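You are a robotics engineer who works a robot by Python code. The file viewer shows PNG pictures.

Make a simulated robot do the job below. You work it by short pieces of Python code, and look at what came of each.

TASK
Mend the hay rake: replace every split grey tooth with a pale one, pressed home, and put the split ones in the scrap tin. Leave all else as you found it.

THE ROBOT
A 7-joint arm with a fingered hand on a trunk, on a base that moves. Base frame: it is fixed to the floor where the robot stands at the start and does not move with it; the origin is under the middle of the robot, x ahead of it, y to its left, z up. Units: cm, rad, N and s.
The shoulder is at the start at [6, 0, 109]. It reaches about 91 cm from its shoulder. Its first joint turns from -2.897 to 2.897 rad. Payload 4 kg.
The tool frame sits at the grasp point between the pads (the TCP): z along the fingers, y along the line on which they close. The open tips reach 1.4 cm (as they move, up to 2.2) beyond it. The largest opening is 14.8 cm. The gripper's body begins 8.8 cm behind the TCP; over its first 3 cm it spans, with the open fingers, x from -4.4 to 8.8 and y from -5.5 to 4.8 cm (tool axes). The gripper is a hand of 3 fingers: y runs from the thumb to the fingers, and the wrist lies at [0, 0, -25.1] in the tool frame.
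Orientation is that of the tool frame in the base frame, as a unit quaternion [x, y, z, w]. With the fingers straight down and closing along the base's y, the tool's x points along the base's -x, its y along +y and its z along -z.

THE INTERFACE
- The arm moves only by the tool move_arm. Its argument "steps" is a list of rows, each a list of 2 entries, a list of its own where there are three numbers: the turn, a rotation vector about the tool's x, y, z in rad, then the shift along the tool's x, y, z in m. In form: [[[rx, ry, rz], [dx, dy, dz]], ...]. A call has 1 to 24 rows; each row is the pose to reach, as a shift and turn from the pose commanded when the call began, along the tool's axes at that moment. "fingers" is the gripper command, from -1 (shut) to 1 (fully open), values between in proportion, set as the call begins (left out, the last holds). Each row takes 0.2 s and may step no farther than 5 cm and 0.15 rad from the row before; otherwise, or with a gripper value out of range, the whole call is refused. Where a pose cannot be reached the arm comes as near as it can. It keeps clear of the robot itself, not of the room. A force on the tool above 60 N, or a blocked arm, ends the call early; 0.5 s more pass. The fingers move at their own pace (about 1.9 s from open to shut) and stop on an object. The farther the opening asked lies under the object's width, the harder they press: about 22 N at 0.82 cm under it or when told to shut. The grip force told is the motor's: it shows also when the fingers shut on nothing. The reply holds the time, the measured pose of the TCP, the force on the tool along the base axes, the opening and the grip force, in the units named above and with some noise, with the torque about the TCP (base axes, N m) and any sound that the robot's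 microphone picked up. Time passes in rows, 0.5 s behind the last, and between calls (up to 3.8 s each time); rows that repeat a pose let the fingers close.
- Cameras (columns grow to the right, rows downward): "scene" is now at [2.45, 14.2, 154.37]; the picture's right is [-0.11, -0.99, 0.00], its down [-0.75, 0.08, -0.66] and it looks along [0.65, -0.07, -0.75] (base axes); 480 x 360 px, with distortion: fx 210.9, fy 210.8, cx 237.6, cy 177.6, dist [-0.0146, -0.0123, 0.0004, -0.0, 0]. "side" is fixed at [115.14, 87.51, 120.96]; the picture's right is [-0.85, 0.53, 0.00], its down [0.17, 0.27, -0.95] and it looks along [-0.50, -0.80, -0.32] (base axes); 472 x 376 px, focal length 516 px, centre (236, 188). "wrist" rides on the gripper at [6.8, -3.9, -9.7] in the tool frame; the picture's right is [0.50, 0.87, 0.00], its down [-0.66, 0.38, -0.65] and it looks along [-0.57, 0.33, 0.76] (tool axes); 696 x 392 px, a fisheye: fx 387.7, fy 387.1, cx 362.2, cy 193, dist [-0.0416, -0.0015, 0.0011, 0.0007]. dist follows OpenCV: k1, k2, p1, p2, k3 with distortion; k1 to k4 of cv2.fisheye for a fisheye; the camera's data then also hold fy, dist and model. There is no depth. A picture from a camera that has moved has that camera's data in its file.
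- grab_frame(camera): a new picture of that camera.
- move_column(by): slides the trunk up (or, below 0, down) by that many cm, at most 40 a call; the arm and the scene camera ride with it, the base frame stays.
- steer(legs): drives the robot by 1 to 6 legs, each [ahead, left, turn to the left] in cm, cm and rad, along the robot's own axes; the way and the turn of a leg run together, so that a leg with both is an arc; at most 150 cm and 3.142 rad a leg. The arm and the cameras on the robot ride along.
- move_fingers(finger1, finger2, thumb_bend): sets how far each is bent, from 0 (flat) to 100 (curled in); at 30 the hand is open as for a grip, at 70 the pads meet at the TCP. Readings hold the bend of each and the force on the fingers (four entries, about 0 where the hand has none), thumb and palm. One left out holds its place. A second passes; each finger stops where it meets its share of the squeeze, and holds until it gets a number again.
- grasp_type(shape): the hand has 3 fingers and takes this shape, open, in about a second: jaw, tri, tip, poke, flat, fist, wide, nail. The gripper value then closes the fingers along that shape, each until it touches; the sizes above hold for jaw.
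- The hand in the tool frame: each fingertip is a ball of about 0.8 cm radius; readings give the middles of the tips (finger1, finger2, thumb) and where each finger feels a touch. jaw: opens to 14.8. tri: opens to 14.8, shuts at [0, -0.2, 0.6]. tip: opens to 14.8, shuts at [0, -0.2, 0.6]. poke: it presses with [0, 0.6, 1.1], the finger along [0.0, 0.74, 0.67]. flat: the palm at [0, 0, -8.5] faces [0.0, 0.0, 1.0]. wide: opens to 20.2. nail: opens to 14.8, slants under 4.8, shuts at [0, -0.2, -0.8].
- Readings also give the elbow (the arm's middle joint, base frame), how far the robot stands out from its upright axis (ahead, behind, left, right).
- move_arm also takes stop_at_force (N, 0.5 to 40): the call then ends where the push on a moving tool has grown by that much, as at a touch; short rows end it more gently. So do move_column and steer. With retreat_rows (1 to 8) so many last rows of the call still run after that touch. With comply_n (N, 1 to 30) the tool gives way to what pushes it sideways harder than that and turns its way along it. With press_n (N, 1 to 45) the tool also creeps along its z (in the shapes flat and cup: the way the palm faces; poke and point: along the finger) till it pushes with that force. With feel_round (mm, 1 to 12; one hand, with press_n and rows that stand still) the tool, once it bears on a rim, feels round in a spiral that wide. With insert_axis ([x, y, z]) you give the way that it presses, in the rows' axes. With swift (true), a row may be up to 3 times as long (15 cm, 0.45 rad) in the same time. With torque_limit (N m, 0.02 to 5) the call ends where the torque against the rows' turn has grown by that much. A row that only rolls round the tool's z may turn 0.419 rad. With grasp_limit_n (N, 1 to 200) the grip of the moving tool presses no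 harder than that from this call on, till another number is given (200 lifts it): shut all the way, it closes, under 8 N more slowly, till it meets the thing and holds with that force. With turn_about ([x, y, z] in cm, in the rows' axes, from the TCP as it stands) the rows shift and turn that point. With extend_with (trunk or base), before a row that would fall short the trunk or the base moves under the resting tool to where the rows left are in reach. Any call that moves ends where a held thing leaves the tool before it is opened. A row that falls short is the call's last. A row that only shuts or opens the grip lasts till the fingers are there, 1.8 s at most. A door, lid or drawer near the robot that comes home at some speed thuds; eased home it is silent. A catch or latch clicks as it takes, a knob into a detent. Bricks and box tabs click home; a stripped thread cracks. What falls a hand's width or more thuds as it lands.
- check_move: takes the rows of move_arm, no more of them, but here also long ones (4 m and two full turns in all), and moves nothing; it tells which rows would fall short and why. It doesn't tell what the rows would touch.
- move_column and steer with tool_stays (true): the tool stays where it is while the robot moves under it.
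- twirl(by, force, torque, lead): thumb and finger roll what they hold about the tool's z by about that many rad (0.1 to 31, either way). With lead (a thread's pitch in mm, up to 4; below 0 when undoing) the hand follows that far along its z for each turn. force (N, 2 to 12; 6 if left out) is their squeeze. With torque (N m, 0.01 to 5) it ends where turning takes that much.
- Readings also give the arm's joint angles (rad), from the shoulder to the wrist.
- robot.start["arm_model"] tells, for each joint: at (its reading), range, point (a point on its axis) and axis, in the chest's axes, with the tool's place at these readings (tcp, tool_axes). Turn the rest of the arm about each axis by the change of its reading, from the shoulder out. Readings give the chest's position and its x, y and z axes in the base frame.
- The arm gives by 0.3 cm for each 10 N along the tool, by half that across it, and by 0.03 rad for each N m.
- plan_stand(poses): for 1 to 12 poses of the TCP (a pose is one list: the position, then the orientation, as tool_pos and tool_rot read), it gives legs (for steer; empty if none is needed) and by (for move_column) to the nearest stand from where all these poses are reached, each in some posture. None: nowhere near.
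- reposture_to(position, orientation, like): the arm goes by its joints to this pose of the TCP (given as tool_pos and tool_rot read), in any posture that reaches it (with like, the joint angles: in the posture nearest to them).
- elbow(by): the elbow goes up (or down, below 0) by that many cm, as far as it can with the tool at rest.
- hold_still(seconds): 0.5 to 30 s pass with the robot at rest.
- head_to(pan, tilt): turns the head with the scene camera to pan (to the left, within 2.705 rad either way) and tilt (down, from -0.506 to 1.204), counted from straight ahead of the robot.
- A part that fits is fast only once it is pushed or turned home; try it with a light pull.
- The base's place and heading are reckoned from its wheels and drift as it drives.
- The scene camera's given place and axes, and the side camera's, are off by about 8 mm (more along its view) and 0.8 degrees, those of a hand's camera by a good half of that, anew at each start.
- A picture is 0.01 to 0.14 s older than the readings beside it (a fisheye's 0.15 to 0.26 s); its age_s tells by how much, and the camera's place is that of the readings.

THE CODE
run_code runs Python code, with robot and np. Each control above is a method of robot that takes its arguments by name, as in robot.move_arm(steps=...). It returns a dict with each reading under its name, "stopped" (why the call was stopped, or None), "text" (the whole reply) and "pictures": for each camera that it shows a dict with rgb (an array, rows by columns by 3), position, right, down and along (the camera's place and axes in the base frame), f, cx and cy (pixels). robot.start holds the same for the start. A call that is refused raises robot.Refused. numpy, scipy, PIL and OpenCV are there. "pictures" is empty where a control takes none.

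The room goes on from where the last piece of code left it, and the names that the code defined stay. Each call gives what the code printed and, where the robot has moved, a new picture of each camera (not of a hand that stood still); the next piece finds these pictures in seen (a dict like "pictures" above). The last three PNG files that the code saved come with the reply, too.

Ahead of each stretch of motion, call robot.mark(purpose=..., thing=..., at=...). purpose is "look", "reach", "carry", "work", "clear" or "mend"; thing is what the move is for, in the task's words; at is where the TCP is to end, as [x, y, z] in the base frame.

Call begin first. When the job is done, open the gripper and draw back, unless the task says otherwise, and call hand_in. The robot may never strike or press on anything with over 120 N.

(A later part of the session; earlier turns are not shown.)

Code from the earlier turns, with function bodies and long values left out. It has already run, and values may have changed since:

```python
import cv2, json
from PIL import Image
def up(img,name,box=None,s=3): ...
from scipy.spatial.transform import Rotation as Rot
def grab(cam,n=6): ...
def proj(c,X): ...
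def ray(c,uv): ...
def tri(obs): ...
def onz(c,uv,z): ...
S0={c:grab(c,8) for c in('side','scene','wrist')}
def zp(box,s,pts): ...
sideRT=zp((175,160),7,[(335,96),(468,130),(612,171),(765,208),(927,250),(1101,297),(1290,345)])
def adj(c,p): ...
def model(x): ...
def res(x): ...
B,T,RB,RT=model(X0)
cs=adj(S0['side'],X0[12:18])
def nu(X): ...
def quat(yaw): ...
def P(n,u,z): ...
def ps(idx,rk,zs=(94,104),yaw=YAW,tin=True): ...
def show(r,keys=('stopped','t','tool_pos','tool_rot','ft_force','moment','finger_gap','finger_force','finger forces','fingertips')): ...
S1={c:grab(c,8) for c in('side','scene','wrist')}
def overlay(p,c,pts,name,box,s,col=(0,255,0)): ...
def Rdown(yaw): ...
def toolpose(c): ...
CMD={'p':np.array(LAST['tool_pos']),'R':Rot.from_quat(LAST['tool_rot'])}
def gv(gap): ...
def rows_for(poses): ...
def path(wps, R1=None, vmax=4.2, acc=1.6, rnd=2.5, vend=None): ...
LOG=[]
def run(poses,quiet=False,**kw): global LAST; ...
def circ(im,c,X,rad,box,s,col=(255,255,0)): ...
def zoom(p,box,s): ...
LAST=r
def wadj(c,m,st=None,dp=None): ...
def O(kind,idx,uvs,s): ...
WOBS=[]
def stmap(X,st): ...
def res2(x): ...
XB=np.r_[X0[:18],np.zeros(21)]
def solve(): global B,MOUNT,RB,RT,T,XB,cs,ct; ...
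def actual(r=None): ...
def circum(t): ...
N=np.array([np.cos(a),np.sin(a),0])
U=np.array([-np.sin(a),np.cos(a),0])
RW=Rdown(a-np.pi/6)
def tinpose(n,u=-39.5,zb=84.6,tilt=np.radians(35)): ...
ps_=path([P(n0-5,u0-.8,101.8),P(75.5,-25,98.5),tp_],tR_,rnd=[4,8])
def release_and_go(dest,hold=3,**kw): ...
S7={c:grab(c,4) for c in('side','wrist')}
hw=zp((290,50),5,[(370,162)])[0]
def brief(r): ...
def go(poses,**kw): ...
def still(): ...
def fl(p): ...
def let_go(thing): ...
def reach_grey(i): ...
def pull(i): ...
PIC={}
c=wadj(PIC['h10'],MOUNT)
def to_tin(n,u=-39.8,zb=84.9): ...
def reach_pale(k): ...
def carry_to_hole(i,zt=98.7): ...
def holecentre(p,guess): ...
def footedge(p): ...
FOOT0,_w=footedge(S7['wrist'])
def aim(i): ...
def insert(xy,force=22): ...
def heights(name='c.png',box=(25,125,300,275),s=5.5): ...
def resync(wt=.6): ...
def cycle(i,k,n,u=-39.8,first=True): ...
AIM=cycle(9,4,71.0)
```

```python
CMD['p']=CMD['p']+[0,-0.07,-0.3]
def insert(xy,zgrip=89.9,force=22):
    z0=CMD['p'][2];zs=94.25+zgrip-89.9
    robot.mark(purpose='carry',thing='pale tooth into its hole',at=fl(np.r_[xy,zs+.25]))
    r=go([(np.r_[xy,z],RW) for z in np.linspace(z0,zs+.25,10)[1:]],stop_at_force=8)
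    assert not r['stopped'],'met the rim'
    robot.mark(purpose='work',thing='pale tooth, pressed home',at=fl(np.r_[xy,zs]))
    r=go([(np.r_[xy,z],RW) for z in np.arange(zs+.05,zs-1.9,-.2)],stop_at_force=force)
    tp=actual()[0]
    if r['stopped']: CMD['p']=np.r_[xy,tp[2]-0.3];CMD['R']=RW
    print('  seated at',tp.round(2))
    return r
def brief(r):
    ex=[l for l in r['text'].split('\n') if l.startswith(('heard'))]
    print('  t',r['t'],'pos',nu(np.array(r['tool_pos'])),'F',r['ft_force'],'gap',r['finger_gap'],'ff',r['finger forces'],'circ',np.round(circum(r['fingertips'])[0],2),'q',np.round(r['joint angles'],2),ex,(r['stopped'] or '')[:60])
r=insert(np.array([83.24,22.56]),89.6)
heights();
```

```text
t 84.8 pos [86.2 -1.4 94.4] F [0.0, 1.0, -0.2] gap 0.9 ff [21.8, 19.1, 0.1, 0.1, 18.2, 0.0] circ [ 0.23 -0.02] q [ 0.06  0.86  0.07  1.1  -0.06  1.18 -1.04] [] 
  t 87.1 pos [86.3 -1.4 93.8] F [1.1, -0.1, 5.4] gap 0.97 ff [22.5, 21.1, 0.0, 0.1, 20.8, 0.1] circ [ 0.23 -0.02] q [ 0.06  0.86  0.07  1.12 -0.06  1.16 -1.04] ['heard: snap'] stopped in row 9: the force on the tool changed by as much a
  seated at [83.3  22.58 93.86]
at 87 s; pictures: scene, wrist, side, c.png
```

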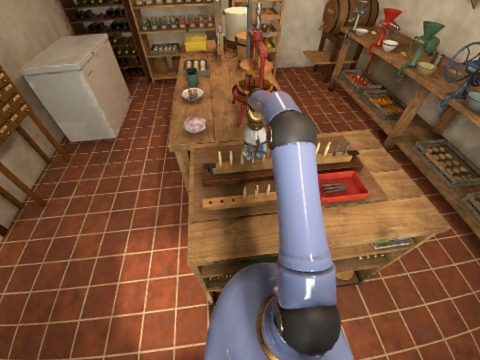

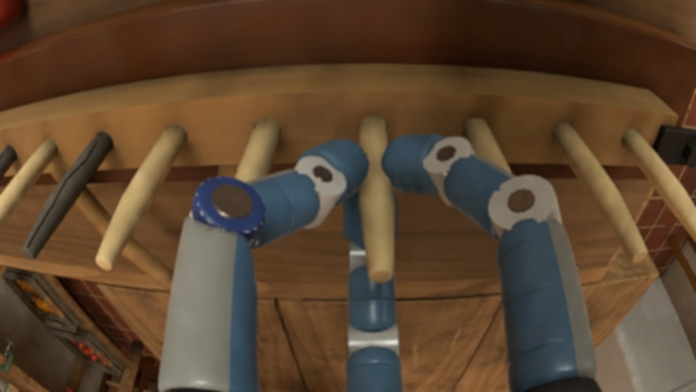

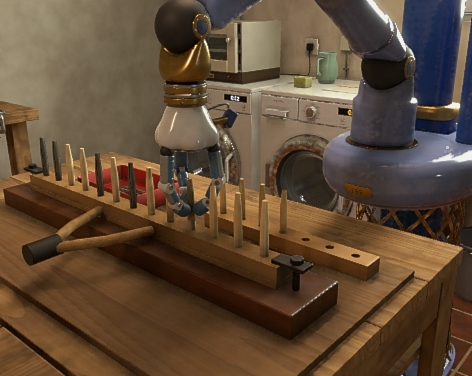

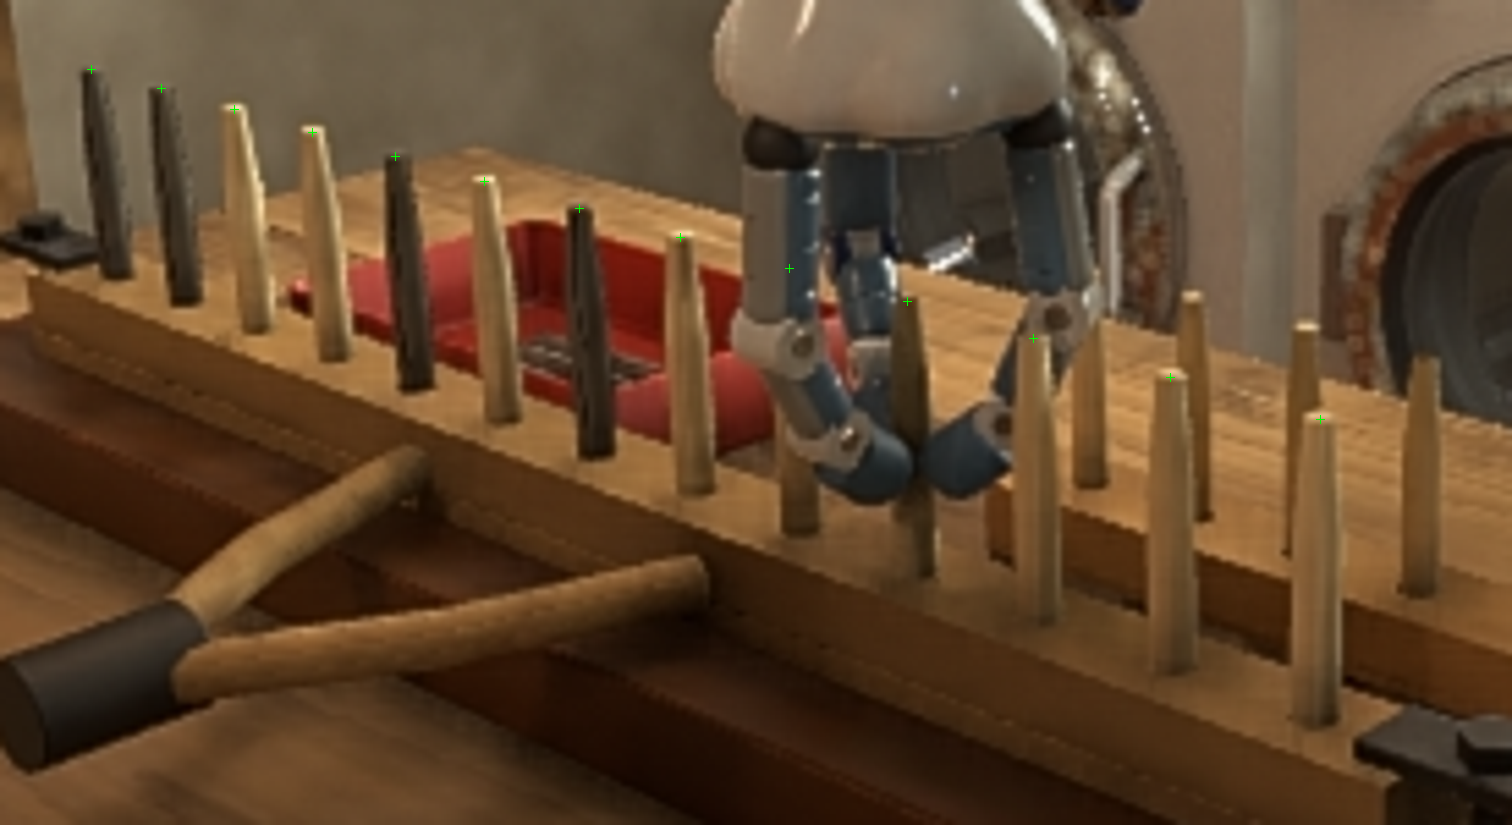

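```python
ZG={}
def aim(i):
    p=grab('wrist',4);PIC['hov%d'%i]=p;c=wadj(p,MOUNT);tp,tR=toolpose(p)
    hp=holecentre(p,proj(c,B[i])[0]);h=onz(c,hp,B[i][2]);fe,w=footedge(p)
    off=np.array([0.08,-0.03,0])+U*0.05*(fe[0]-FOOT0[0])+N*0.055*(fe[1]-FOOT0[1]-6.5*(89.9-ZG['z']))
    hm=.7*h+.3*B[i];tgt=hm-off-.6*(tp-CMD['p'])
    print('hole seen',h.round(2),'model',B[i].round(2),'foot px',fe.round(1),round(w,1),'off',off.round(2),'tcp',tp.round(2),'cmd',CMD['p'].round(2),'-> aim',tgt[:2].round(2),'zg',ZG)
    box=(300,55,440,295);im=zoom(p,box,4.5)
    for uv in (hp,fe): cv2.drawMarker(im,tuple(int(v) for v in ((uv+.5-np.array(box[:2]))*4.5).round()),(0,255,0),cv2.MARKER_CROSS,11,1)
    s=grab('side',4);u,v=proj(cs,B[i])[0].astype(int);box=(u-25,v-95,u+25,v+13);im2=zoom(s,box,10)
    Image.fromarray(np.hstack([im,im2])).save('c.png')
    return tgt[:2]
def cycle(i,k,n,u=-39.8,first=True):
    if first:
        let_go('pale tooth in the rake')
        reach_grey(i)
    print('  cmd err',(actual()[0]-CMD['p']).round(2))
    r=pull(i)
    assert 'pop' in r['text']
    PIC['h%d'%i]=p=grab('wrist',2);c=wadj(p,MOUNT);hp=holecentre(p,proj(c,B[i])[0]);print('  hole',onz(c,hp,B[i][2]).round(2),B[i].round(2))
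    up(p['rgb'],'b.png',None,1.8)
    to_tin(n,u)
    PIC['tin%d'%i]=grab('wrist',1);up(PIC['tin%d'%i]['rgb'],'a.png',None,1.3)
    reach_pale(k);tp=actual()[0];ZG['z']=float(tp[2]);print('  cmd err',(tp-CMD['p']).round(2))
    carry_to_hole(i)
    return aim(i)
AIM=cycle(6,3,69.6)
```

```text
t 88.9 pos [86.3 -1.4 93.8] F [0.0, -0.1, 1.0] gap 3.61 ff [0.0, 0.0, 0.0, 0.1, 0.0, 0.0] circ [-0.05 -0.01] q [ 0.06  0.86  0.07  1.11 -0.06  1.16 -1.04] [] 
  t 92.0 pos [ 86.1 -14.9  94.2] F [-0.8, 0.8, 0.2] gap 3.72 ff [0.0, 0.0, 0.0, 0.1, 0.1, 0.1] circ [-0.05 -0.01] q [ 0.28  0.92  0.07  0.98 -0.06  1.23 -1.27] [] 
  t 94.3 pos [ 86.  -14.8  94.1] F [-1.6, -0.1, 0.5] gap 0.71 ff [14.4, 13.0, 0.1, 0.0, 14.5, 0.1] circ [-0.15 -0.05] q [ 0.28  0.92  0.07  0.99 -0.06  1.23 -1.27] [] 
  cmd err [-0.17  0.03  0.06]
  t 97.3 pos [ 86.3 -14.9  98.8] F [0.4, -0.7, -0.6] gap 0.71 ff [14.5, 14.4, 0.1, 0.0, 14.7, 0.0] circ [-0.15 -0.05] q [ 0.28  0.89  0.07  0.9  -0.06  1.35 -1.27] ['heard: pop'] 
  hole [87.11  9.38 89.99] [86.96  9.47 89.99]
  t 99.7 pos [ 69.6 -36.4  90. ] F [0.6, 0.8, 0.1] gap 0.73 ff [20.1, 20.3, 0.1, 0.1, 20.2, 0.1] circ [-0.16 -0.03] q [ 0.28  0.7  -0.26  1.76 -0.77  0.55 -1.4 ] [] 
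  t 101.0 pos [ 69.6 -36.4  90. ] F [-0.4, 0.1, 0.5] gap 3.49 ff [0.0, 0.0, 0.1, 0.0, 0.0, 0.0] circ [-0.05 -0.04] q [ 0.28  0.7  -0.26  1.76 -0.77  0.55 -1.4 ] [] 
[(70.4, -3.6, 98.3), (70.6, 0.5, 98.2), (70.7, 4.1, 97.1), (70.7, 4.5, 94.1), (70.7, 4.5, 91.8), (70.7, 4.5, 90.4), (70.7, 4.5, 89.9)]
  t 104.6 pos [70.6  4.5 89.8] F [0.3, 0.2, 0.2] gap 3.49 ff [0.0, 0.0, 0.1, 0.1, 0.0, 0.1] circ [-0.05 -0.04] q [-0.02  0.51  0.11  1.91 -0.08  0.73 -0.88] [] 
  t 106.1 pos [70.6  4.5 89.8] F [-0.5, -0.1, 0.1] gap 0.84 ff [17.4, 16.0, 0.1, 0.1, 17.0, 0.1] circ [0.16 0.3 ] q [-0.02  0.51  0.11  1.91 -0.08  0.73 -0.88] [] 
  cmd err [-0.06 -0.05  0.07]
  t 109.4 pos [ 86.1 -15.3  98.7] F [0.6, -0.1, 0.0] gap 0.89 ff [21.2, 20.2, 0.0, 0.0, 15.6, 0.0] circ [0.15 0.33] q [ 0.27  0.9   0.04  0.9  -0.03  1.35 -1.29] [] 
hole seen [86.98  9.56 89.99] model [86.96  9.47 89.99] foot px [366.4  96. ] 23.0 off [0.11 0.02 0.  ] tcp [86.86  9.11 98.77] cmd [86.97  9.01 98.7 ] -> aim [86.94  9.45] zg {'z': 89.97193514984573}
at 109 s; pictures: scene, wrist, side, b.png, a.png, c.png
```

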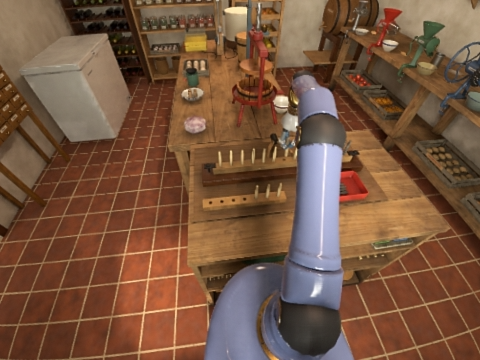

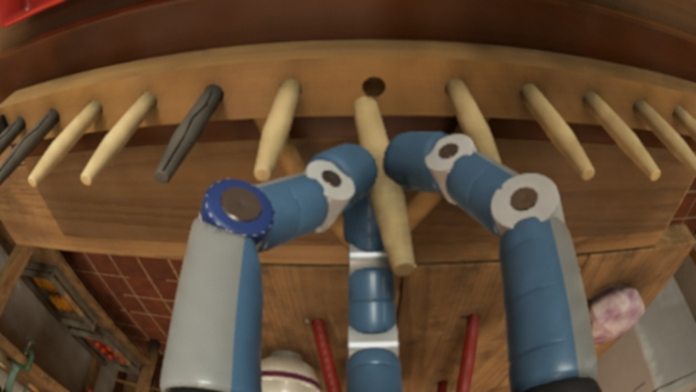

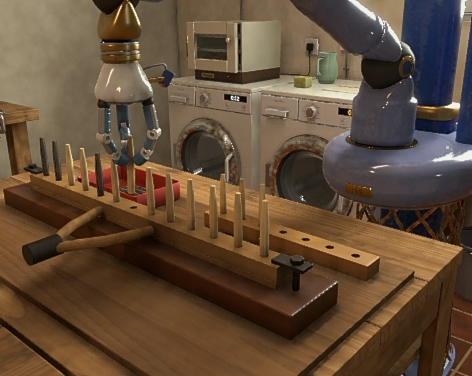

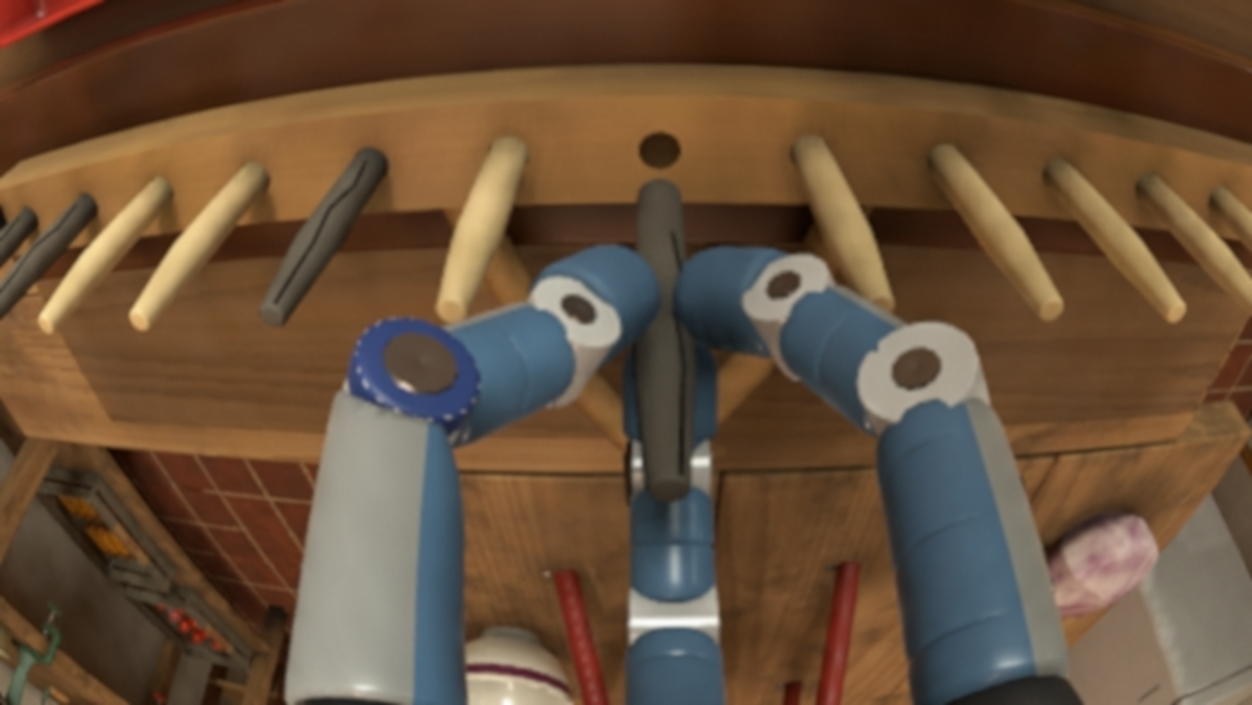

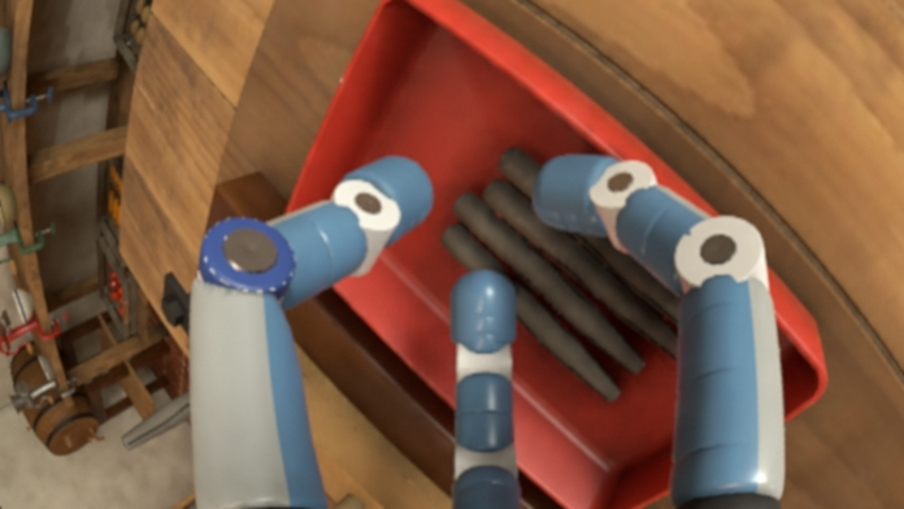

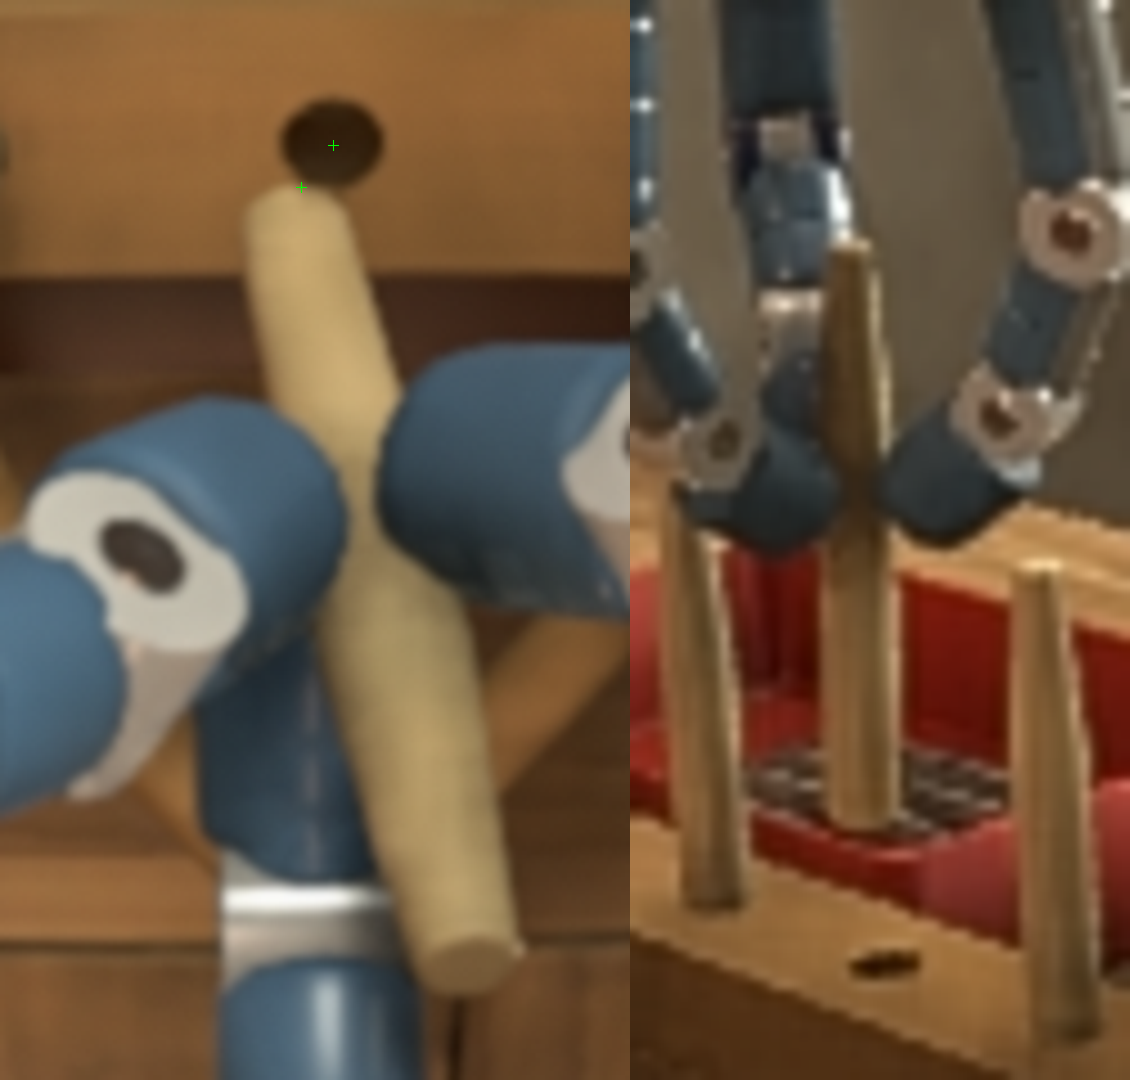

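```python
TOP0=zp((290,50),5,[(399,1090)])[0]
def inhand(foot_px,top_px,zg):
    dz=zg-89.9
    f0=RW.inv().apply([0.08,-0.03,0]);f0[2]=6.5;t0=f0.copy();t0[2]=-3.38
    f=f0+onz(ct,foot_px,6.5+dz)-onz(ct,FOOT0,6.5);t=t0+onz(ct,top_px,-3.38+dz)-onz(ct,TOP0,-3.38)
    return f,t
def upright(f,t):
    ax=RW.apply(t-f);ax/=np.linalg.norm(ax);v=np.cross(ax,[0,0,1.]);return Rot.from_rotvec(v/np.linalg.norm(v)*np.arcsin(np.linalg.norm(v)))*RW,np.degrees(np.arcsin(np.linalg.norm(v)))
f,t=inhand(np.array([365.6,96.0]),zp((300,55),4.5,[(469,962)])[0],ZG['z'])
RI,ang=upright(f,t);print(f,t,ang)
hole=np.array([86.97,9.52,B[6][2]])
dest=hole+[0,0,1.3]-RI.apply(f)
print(nu(dest),nu(CMD['p']))
robot.mark(purpose='carry',thing='pale tooth into its hole',at=fl(dest-[0,0,3.4]))
r=go(path([dest],RI,vmax=.6,acc=.3))
p=grab('wrist',4);tp,tR=toolpose(p);print(tp,dest,tp+tR.apply(f))
box=(300,55,440,295);im=zoom(p,box,4.5)
s=grab('side',4);u,v=proj(cs,B[6])[0].astype(int);box=(u-25,v-95,u+25,v+13);im2=zoom(s,box,10)
Image.fromarray(np.hstack([im,im2])).save('c.png')
```

```text
[-0.12565643  0.02002261  6.57193515] [ 0.27738588  0.94104749 -3.30806485] 5.810198874797232
[ 86.  -15.5  97.8] [ 86.1 -15.4  98.7]
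  t 110.6 pos [ 86.  -15.5  97.8] F [0.0, 0.2, 0.2] gap 0.89 ff [21.8, 20.8, 0.0, 0.1, 15.2, 0.1] circ [0.14 0.35] q [ 0.34  0.92  0.09  0.9   0.04  1.35 -1.34] [] 
[86.908875    8.8678286  97.92110162] [86.95493576  8.87488517 97.82818686] [86.95045003  9.53924866 91.38244819]
at 111 s; pictures: scene, wrist, side, c.png
```

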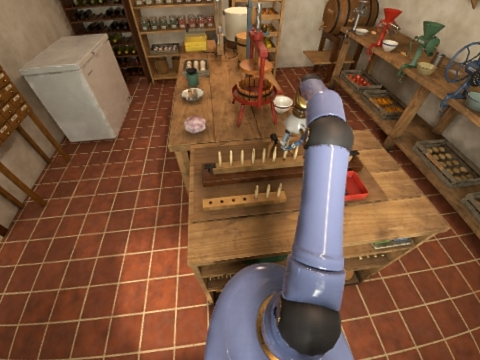

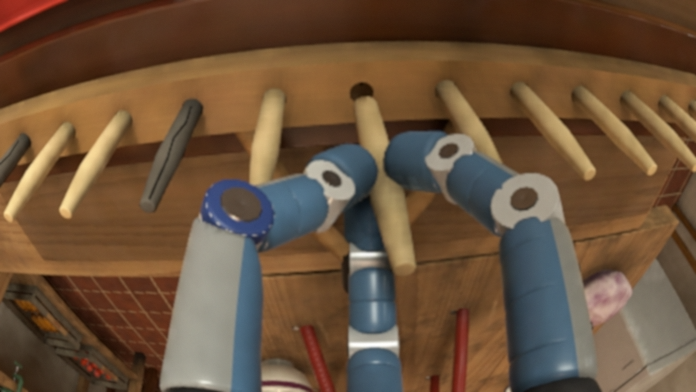

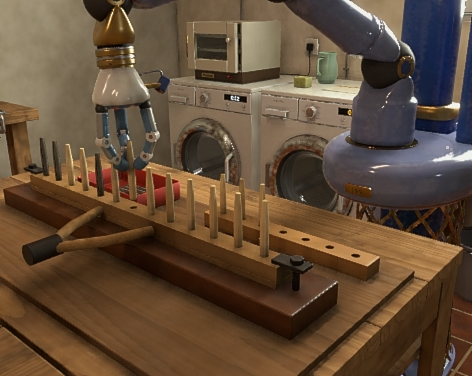

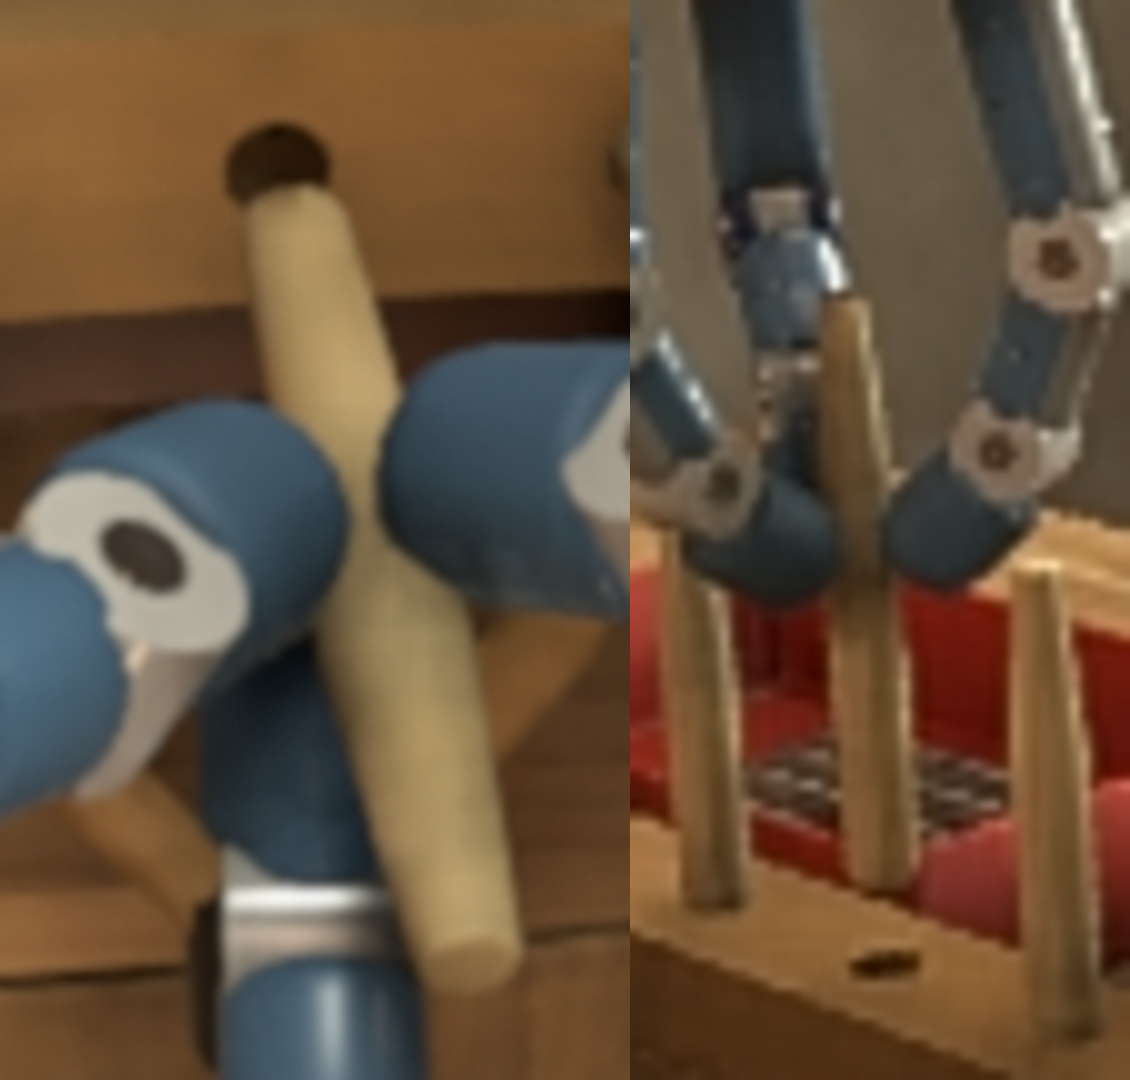

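```python
def insert(xy,zs,force=22):
    z0=CMD['p'][2];R=CMD['R'];n=int(np.ceil((z0-zs-.25)/.48))
    robot.mark(purpose='carry',thing='pale tooth into its hole',at=fl(np.r_[xy,zs+.25]))
    r=go([(np.r_[xy,z],R) for z in np.linspace(z0,zs+.25,n+1)[1:]],stop_at_force=8)
    assert not r['stopped'],'met the rim'
    robot.mark(purpose='work',thing='pale tooth, pressed home',at=fl(np.r_[xy,zs]))
    r=go([(np.r_[xy,z],R) for z in np.arange(zs+.05,zs-1.9,-.2)],stop_at_force=force)
    tp=actual()[0]
    if r['stopped']: CMD['p']=np.r_[xy,tp[2]-0.26];CMD['R']=R
    print('  seated at',tp.round(2))
    return r
r=insert(CMD['p'][:2].copy(),94.28)
heights();
def chk_tooth(i):
    p0=CMD['p'];g=B[i]
    ps_=[(np.r_[p0[:2],101.3],RW),(np.r_[g[:2],101.3],RW),(np.r_[g[:2],94],RW),(np.r_[g[:2],92.5],RW)]
    print(i,robot.check_move(steps=rows_for(ps_))['text'].split('\n')[0:3])
chk_tooth(4);chk_tooth(1)
```

```text
t 112.4 pos [ 85.9 -15.5  94.5] F [1.3, 0.2, 0.5] gap 0.88 ff [22.1, 21.8, 0.0, 0.1, 13.8, 0.0] circ [0.15 0.34] q [ 0.34  0.94  0.09  0.96  0.03  1.26 -1.35] [] 
  t 114.9 pos [ 86.  -15.5  92.7] F [-1.9, -3.3, 1.9] gap 0.57 ff [3.1, 3.3, 0.1, 0.0, 0.1, 0.1] circ [0.06 0.46] q [ 0.34  0.96  0.09  0.96  0.03  1.24 -1.35] ['heard: snap'] 
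  seated at [86.81  8.76 92.82]
4 ['every row is in reach', 'fingertips at the last pose, as now bent (base frame): [[88.3, 1.1, 92.0], [90.6, 0.6, 91.9], [89.3, -0.1, 92.0]]']
1 ['would fall short: row 2, 3, 4 (row 2: the arm is stretched; short by 12.1 cm and 0.0 rad; no clear posture reaches the last pose from here; it does with the base 7.1 cm ahead and -7.1 to the left; it does with the tool turned by [-0.122, -0.506, 0.0] rad about the base axes; with extend_with the robot looks for a place from which the rows are in reach)', 'fingertips at the last pose, as now bent (base frame): [[92.1, -12.2, 92.0], [94.4, -12.6, 91.9], [93.1, -13.3, 92.0]]']
at 115 s; pictures: scene, wrist, side, c.png
```

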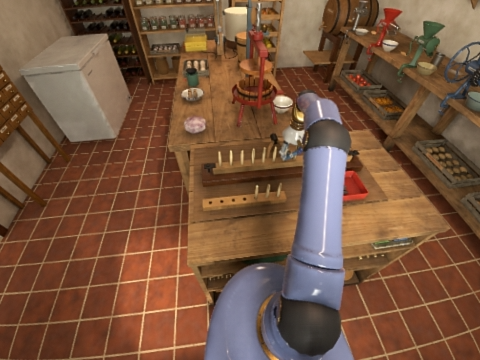

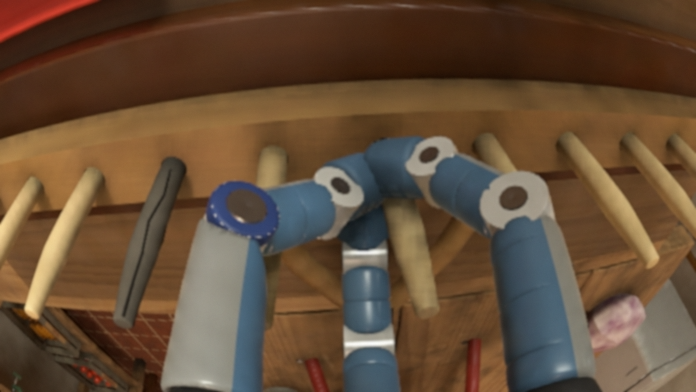

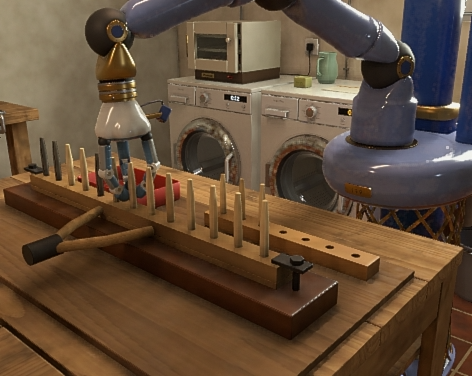

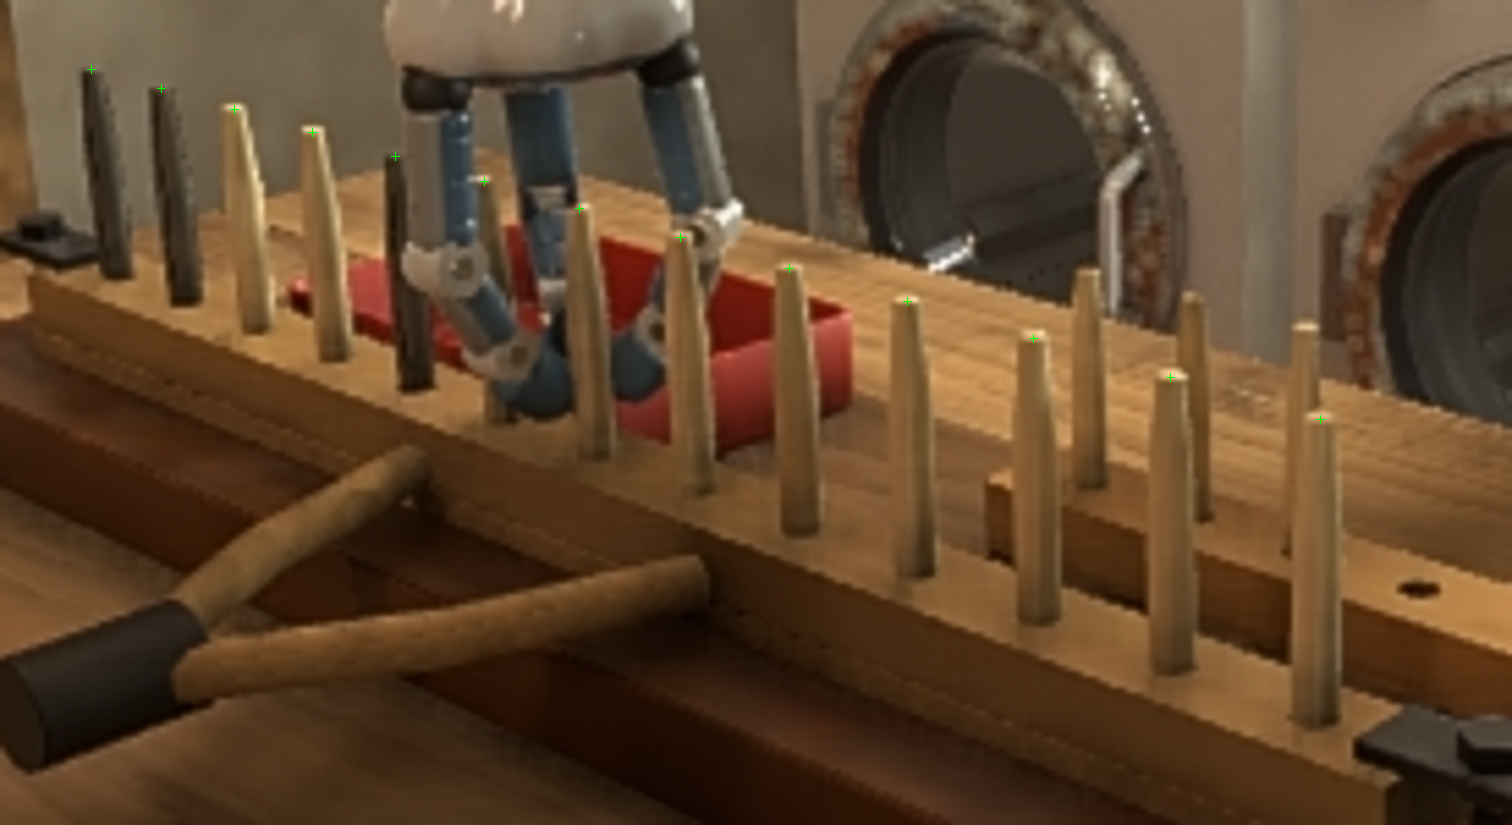

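```python
let_go('pale tooth in the rake')
p0=CMD['p'].copy();up_=np.r_[B[6][:2],101.3]
robot.mark(purpose='clear',thing='pale tooth in the rake',at=fl(up_))
r=go(path([up_],RW,vmax=2.6,acc=1.1,vend=.8))
print(LOG[-1].count('heard'))
pA,RA=actual()
sideA=heights('b.png')
robot.mark(purpose='reach',thing='split grey tooth',at=fl(np.r_[B[0][:2],101.3]))
r=robot.steer(legs=[[0.0,-27.5,0.0]]);LAST=r;brief(r);print(r['robot x, y, heading'],r['stopped'])
S10={c:grab(c,4) for c in('side','wrist','scene')}
pB,RB_=toolpose(S10['wrist'])
print('before err',(pA-CMD['p']).round(2),(RA.inv()*CMD['R']).as_rotvec().round(4))
CMD['p']=pB+(CMD['p']-pA);CMD['R']=RB_*RA.inv()*CMD['R']
print(nu(CMD['p']),(RW.inv()*CMD['R']).as_rotvec())
overlay(S10['wrist'],wadj(S10['wrist'],MOUNT),np.r_[B,T],'a.png',(310,30,696,200),4)
```

```text
t 116.7 pos [ 85.9 -15.6  92.7] F [1.2, -0.1, 0.6] gap 3.64 ff [0.1, 0.0, 0.0, 0.0, 0.0, 0.0] circ [-0.02  0.06] q [ 0.34  0.96  0.09  0.97  0.03  1.23 -1.35] [] 
  t 118.3 pos [ 86.2 -14.8 101.3] F [-0.1, 0.6, -0.2] gap 3.59 ff [0.0, 0.0, 0.0, 0.1, 0.1, 0.0] circ [0.03 0.03] q [ 0.26  0.88  0.04  0.85 -0.04  1.41 -1.28] [] 
0
  t 120.7 pos [ 86.1 -42.3 101.3] F [-0.3, -0.2, -0.6] gap 3.62 ff [0.0, 0.0, 0.1, 0.1, 0.0, 0.1] circ [0.03 0.03] q [ 0.26  0.88  0.04  0.85 -0.04  1.41 -1.28] [] 
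[28.14, -20.42, 0.284] None
before err [-0.12 -0.2   0.28] [-0.0021  0.004   0.0001]
[ 86.3 -42.2 101.1] [-0.00083559  0.00224274 -0.00025425]
at 121 s; pictures: scene, wrist, side, b.png, a.png
```

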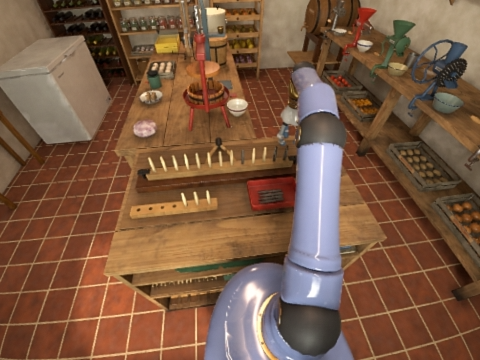

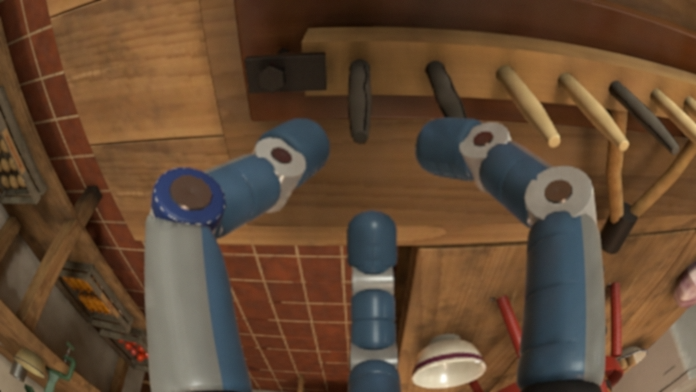

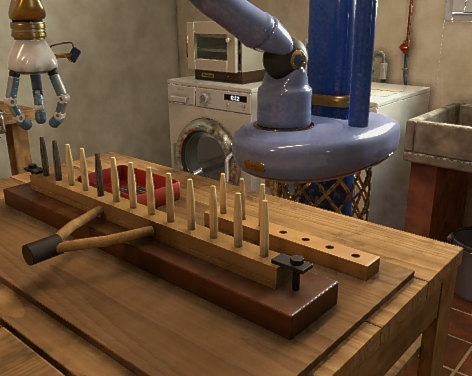

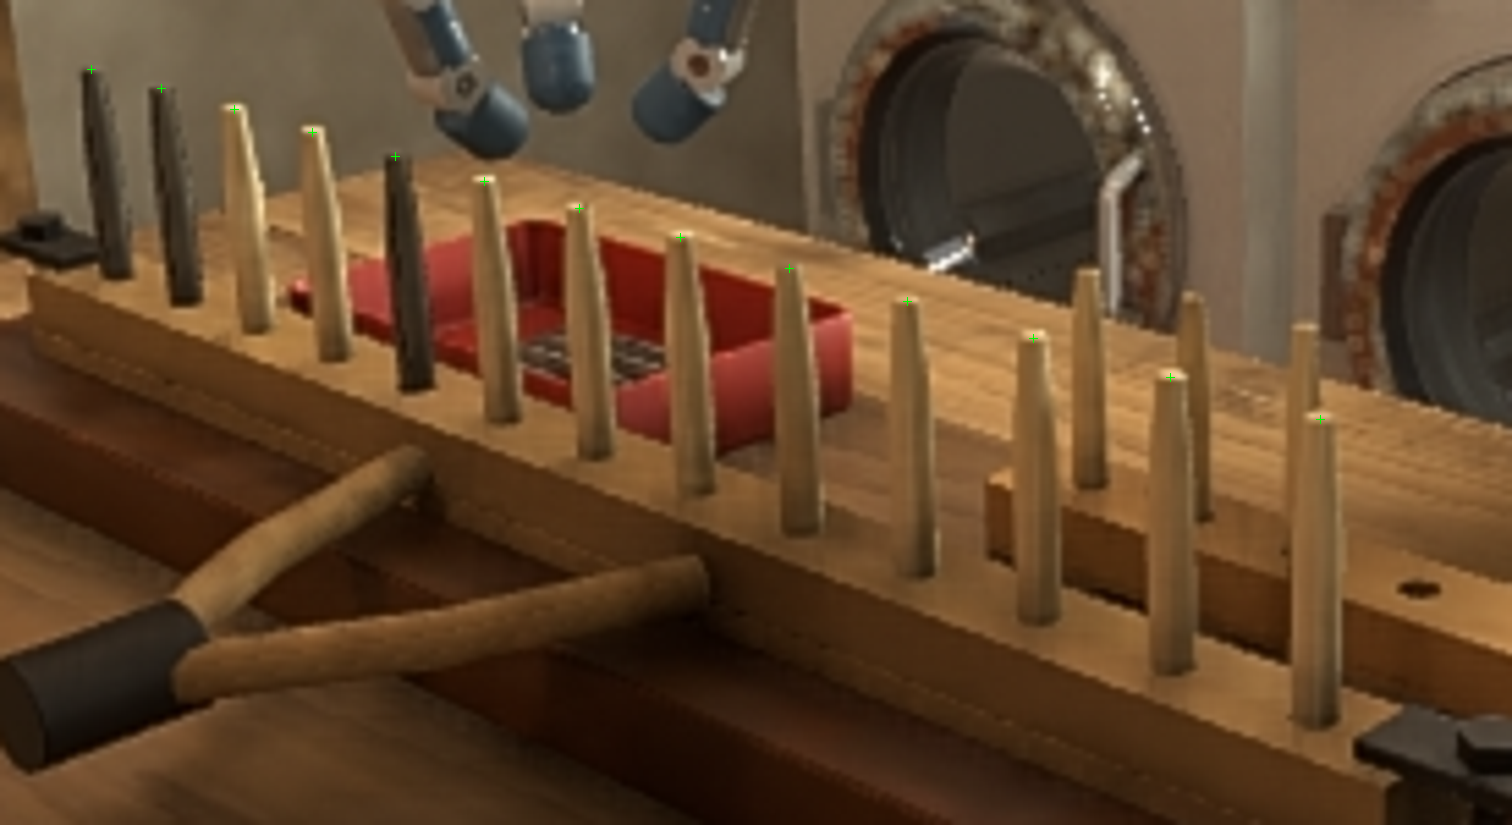

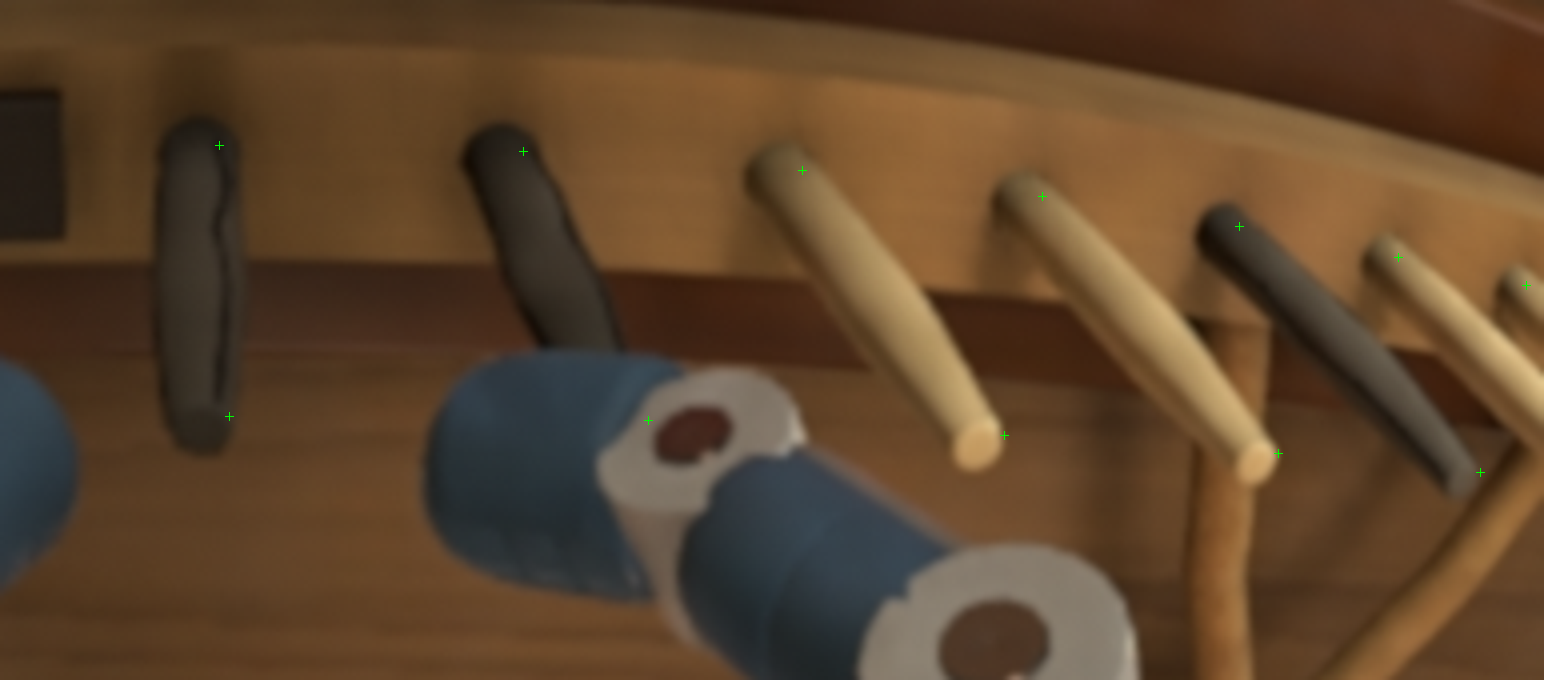

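```python
WOBS.append((PIC['h9'],1,O('B',[9],[holecentre(PIC['h9'],proj(wadj(PIC['h9'],MOUNT),B[9])[0])],.4)))
WOBS.append((PIC['hov6'],1,O('B',[6],[holecentre(PIC['hov6'],proj(wadj(PIC['hov6'],MOUNT),B[6])[0])],.4)))
WOBS.append((S10['wrist'],2,O('B',range(6),zp((310,30),4,[(199,156),(501,162),(782,179),(1023,204),(1224,232),(1385,262)]),.7)+O('T',[0,2,3,4],zp((310,30),4,[(202,430),(977,446),(1256,462),(1461,478)]),.4)))
B1=B.copy();REF=2
XB[33:36]=[0.2,-0.2,0]
solve()
a=XB[2];N=np.array([np.cos(a),np.sin(a),0]);U=np.array([-np.sin(a),np.cos(a),0]);RW=Rdown(a-np.pi/6)
print(nu(B[0]),nu(B[12]),nu(RB[0]))
TINSHIFT=(B[2]-P(86.2,-33.3,B[2][2]));print('tin shift',TINSHIFT)
ST1=XB[33:36]
c1=wadj(S1['wrist'],MOUNT,ST1,XB[42:45])
tops=zp((200,30),4.5,[(108,303),(379,419),(643,537),(887,648),(1100,750),(1285,837),(1439,912)])
for k in range(7):
    X,e=tri([(c1,tops[k]),(cs,sideRT[k])]);Y=onz(c1,tops[k],93.3)
    print(k,np.round([(X-RT[k])@N,(X-RT[k])@U,X[2]],2),e,np.round([(Y-RT[k])@N,(Y-RT[k])@U],2))
d=np.abs(S10['side']['rgb'].astype(int)-S0['side']['rgb'].astype(int))
Image.fromarray(np.hstack([zoom(S0['side'],(212,165,282,232),10),zoom(S10['side'],(212,165,282,232),10)])).save('a.png')
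```

```text
geo [87.185  9.249  0.282  4.591 89.99  97.651 66.895 23.616  0.282  4.482 85.827 93.306] 
sd [0.102 0.101 0.002 0.009 0.056 0.05  0.128 0.129 0.003 0.011 0.065 0.09 ] 
mount [-0.422 -0.288 -0.92  -0.002  0.007  0.009] [0.042 0.042 0.061 0.001 0.001 0.001] 
stands [ 0.078 -0.346 -0.009  0.231 -0.354  0.002 -0.     0.     0.   ] 
dp [ 0.01  0.01 -0.06  0.12  0.04 -0.05 -0.04  0.01  0.09 -0.09 -0.01 -0.08  0.04 -0.01  0.04  0.02  0.04  0.01 -0.01 -0.03  0.06 -0.1   0.03 -0.    0.05 -0.01  0.02 -0.01 -0.01 -0.01 -0.   -0.06 -0.01
 -0.01  0.03  0.05] rms 0.61 max 2.6
[ 86.3 -42.9  90. ] [86.3 12.2 90. ] [70.8 -9.4 85.8]
tin shift [ 0.22999562 -0.36408709  0.        ]
0 [-0.03 -0.05 93.29] [array([-0.3,  0.1]), array([0.1, 0.1])] [-0.06 -0.03]
1 [-0.05 -0.07 93.3 ] [array([-0.6,  0.2]), array([0.2, 0.1])] [-0.08 -0.04]
2 [-0.02 -0.05 93.22] [array([-0.,  0.]), array([0., 0.])] [-0.07 -0.07]
3 [-0.07 -0.07 93.27] [array([ 0.1, -0. ]), array([-0.1,  0. ])] [-0.08 -0.1 ]
4 [-0.04 -0.09 93.28] [array([0.3, 0. ]), array([-0.2,  0. ])] [-0.04 -0.13]
5 [-0.04 -0.08 93.24] [array([0.1, 0. ]), array([-0.1,  0. ])] [-0.07 -0.14]
6 [-0.05 -0.06 93.25] [array([0.3, 0.1]), array([-0.2,  0.1])] [-0.07 -0.15]
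at 121 s; pictures: a.png
```

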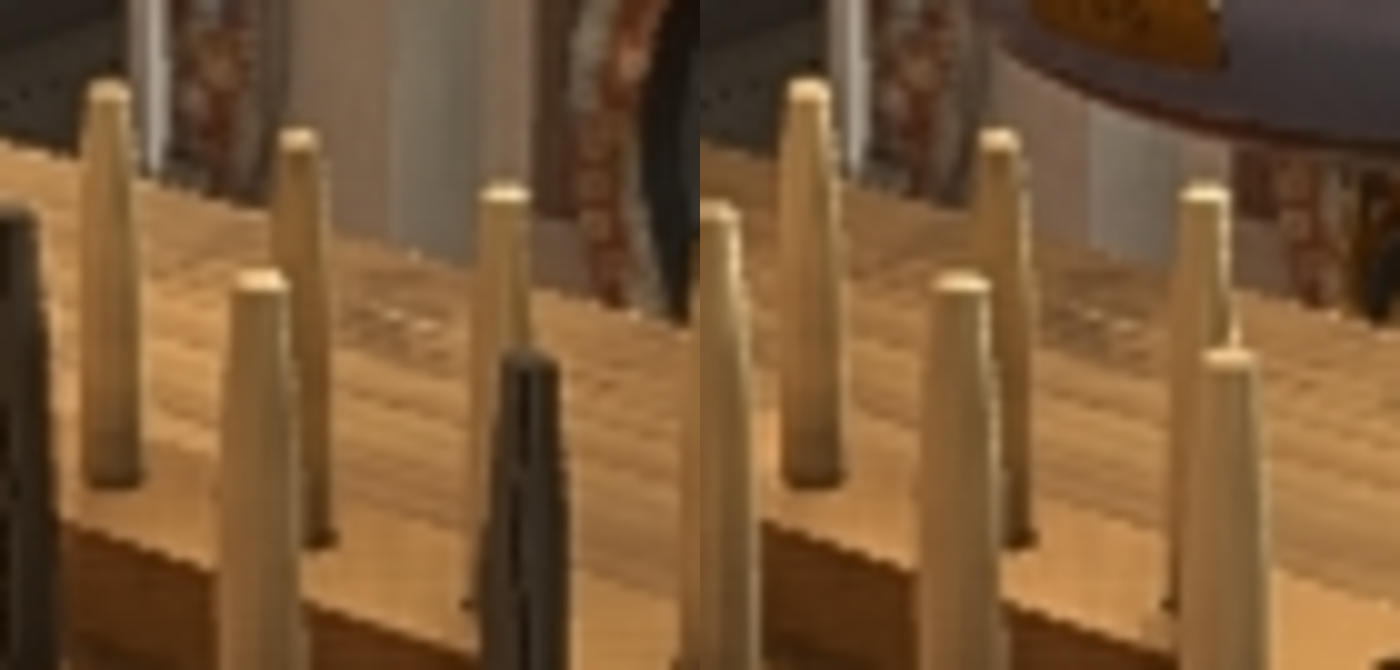

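```python
CMD['p']=pB-[0,0,.05];CMD['R']=RB_
g=np.r_[B[0][:2],94.2]
robot.mark(purpose='reach',thing='split grey tooth',at=fl(g))
r=go(path([np.r_[g[:2],99.4],g],RW,rnd=1,vmax=2.6,acc=1.2,vend=.9))
assert not r['stopped'] and np.linalg.norm(r['ft_force'])<4
r=go(still(),fingers=-1);assert min(r['finger forces'][0],r['finger forces'][1],r['finger forces'][4])>8
print('  cmd err',(actual()[0]-CMD['p']).round(2),(CMD['R'].inv()*actual()[1]).as_rotvec().round(4))
r=pull(0);assert 'pop' in r['text']
PIC['h0']=p=grab('wrist',2);c=wadj(p,MOUNT);hp=holecentre(p,proj(c,B[0])[0]);print('  hole',onz(c,hp,B[0][2]).round(2),B[0].round(2))
up(p['rgb'],'b.png',None,1.8)
def tin_path(n,u=-39.8,zb=84.9):
    tp_,tR_=tinpose(n,u,zb)
    n0,u0=CMD['p']@N,CMD['p']@U;ut=tp_@U
    wps=[P(n0-4.5,u0+.1*(ut-u0),100.8),P(tp_@N+.8,ut+.15*(u0-ut)+1.5,96.5),tp_]
    return path(wps,tR_,rnd=[3,4])
ps_=tin_path(75.8)
for p_,R in ps_: print(nu(p_),nu(p_+R.apply([0,0,6.3])))
print(robot.check_move(steps=rows_for(ps_))['text'])
```

```text
t 121.9 pos [ 86.5 -42.6  94.1] F [0.3, -0.4, 0.0] gap 3.62 ff [0.1, 0.0, 0.0, 0.0, 0.0, 0.0] circ [0.03 0.03] q [ 0.27  0.95  0.05  0.94 -0.04  1.25 -1.28] [] 
  t 123.4 pos [ 86.6 -42.6  94.1] F [0.9, 0.6, -0.1] gap 0.78 ff [2.2, 2.9, 0.1, 0.1, 2.0, 0.1] circ [ 0.3  -0.23] q [ 0.27  0.95  0.05  0.95 -0.04  1.25 -1.28] [] 
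Traceback (most recent call last):
  File "code40", line 7, in <module>
    r=go(still(),fingers=-1);assert min(r['finger forces'][0],r['finger forces'][1],r['finger forces'][4])>8
                                    ^^^^^^^^^^^^^^^^^^^^^^^^^^^^^^^^^^^^^^^^^^^^^^^^^^^^^^^^^^^^^^^^^^^^^^^^
AssertionError
at 123 s; pictures: scene, wrist, side
```

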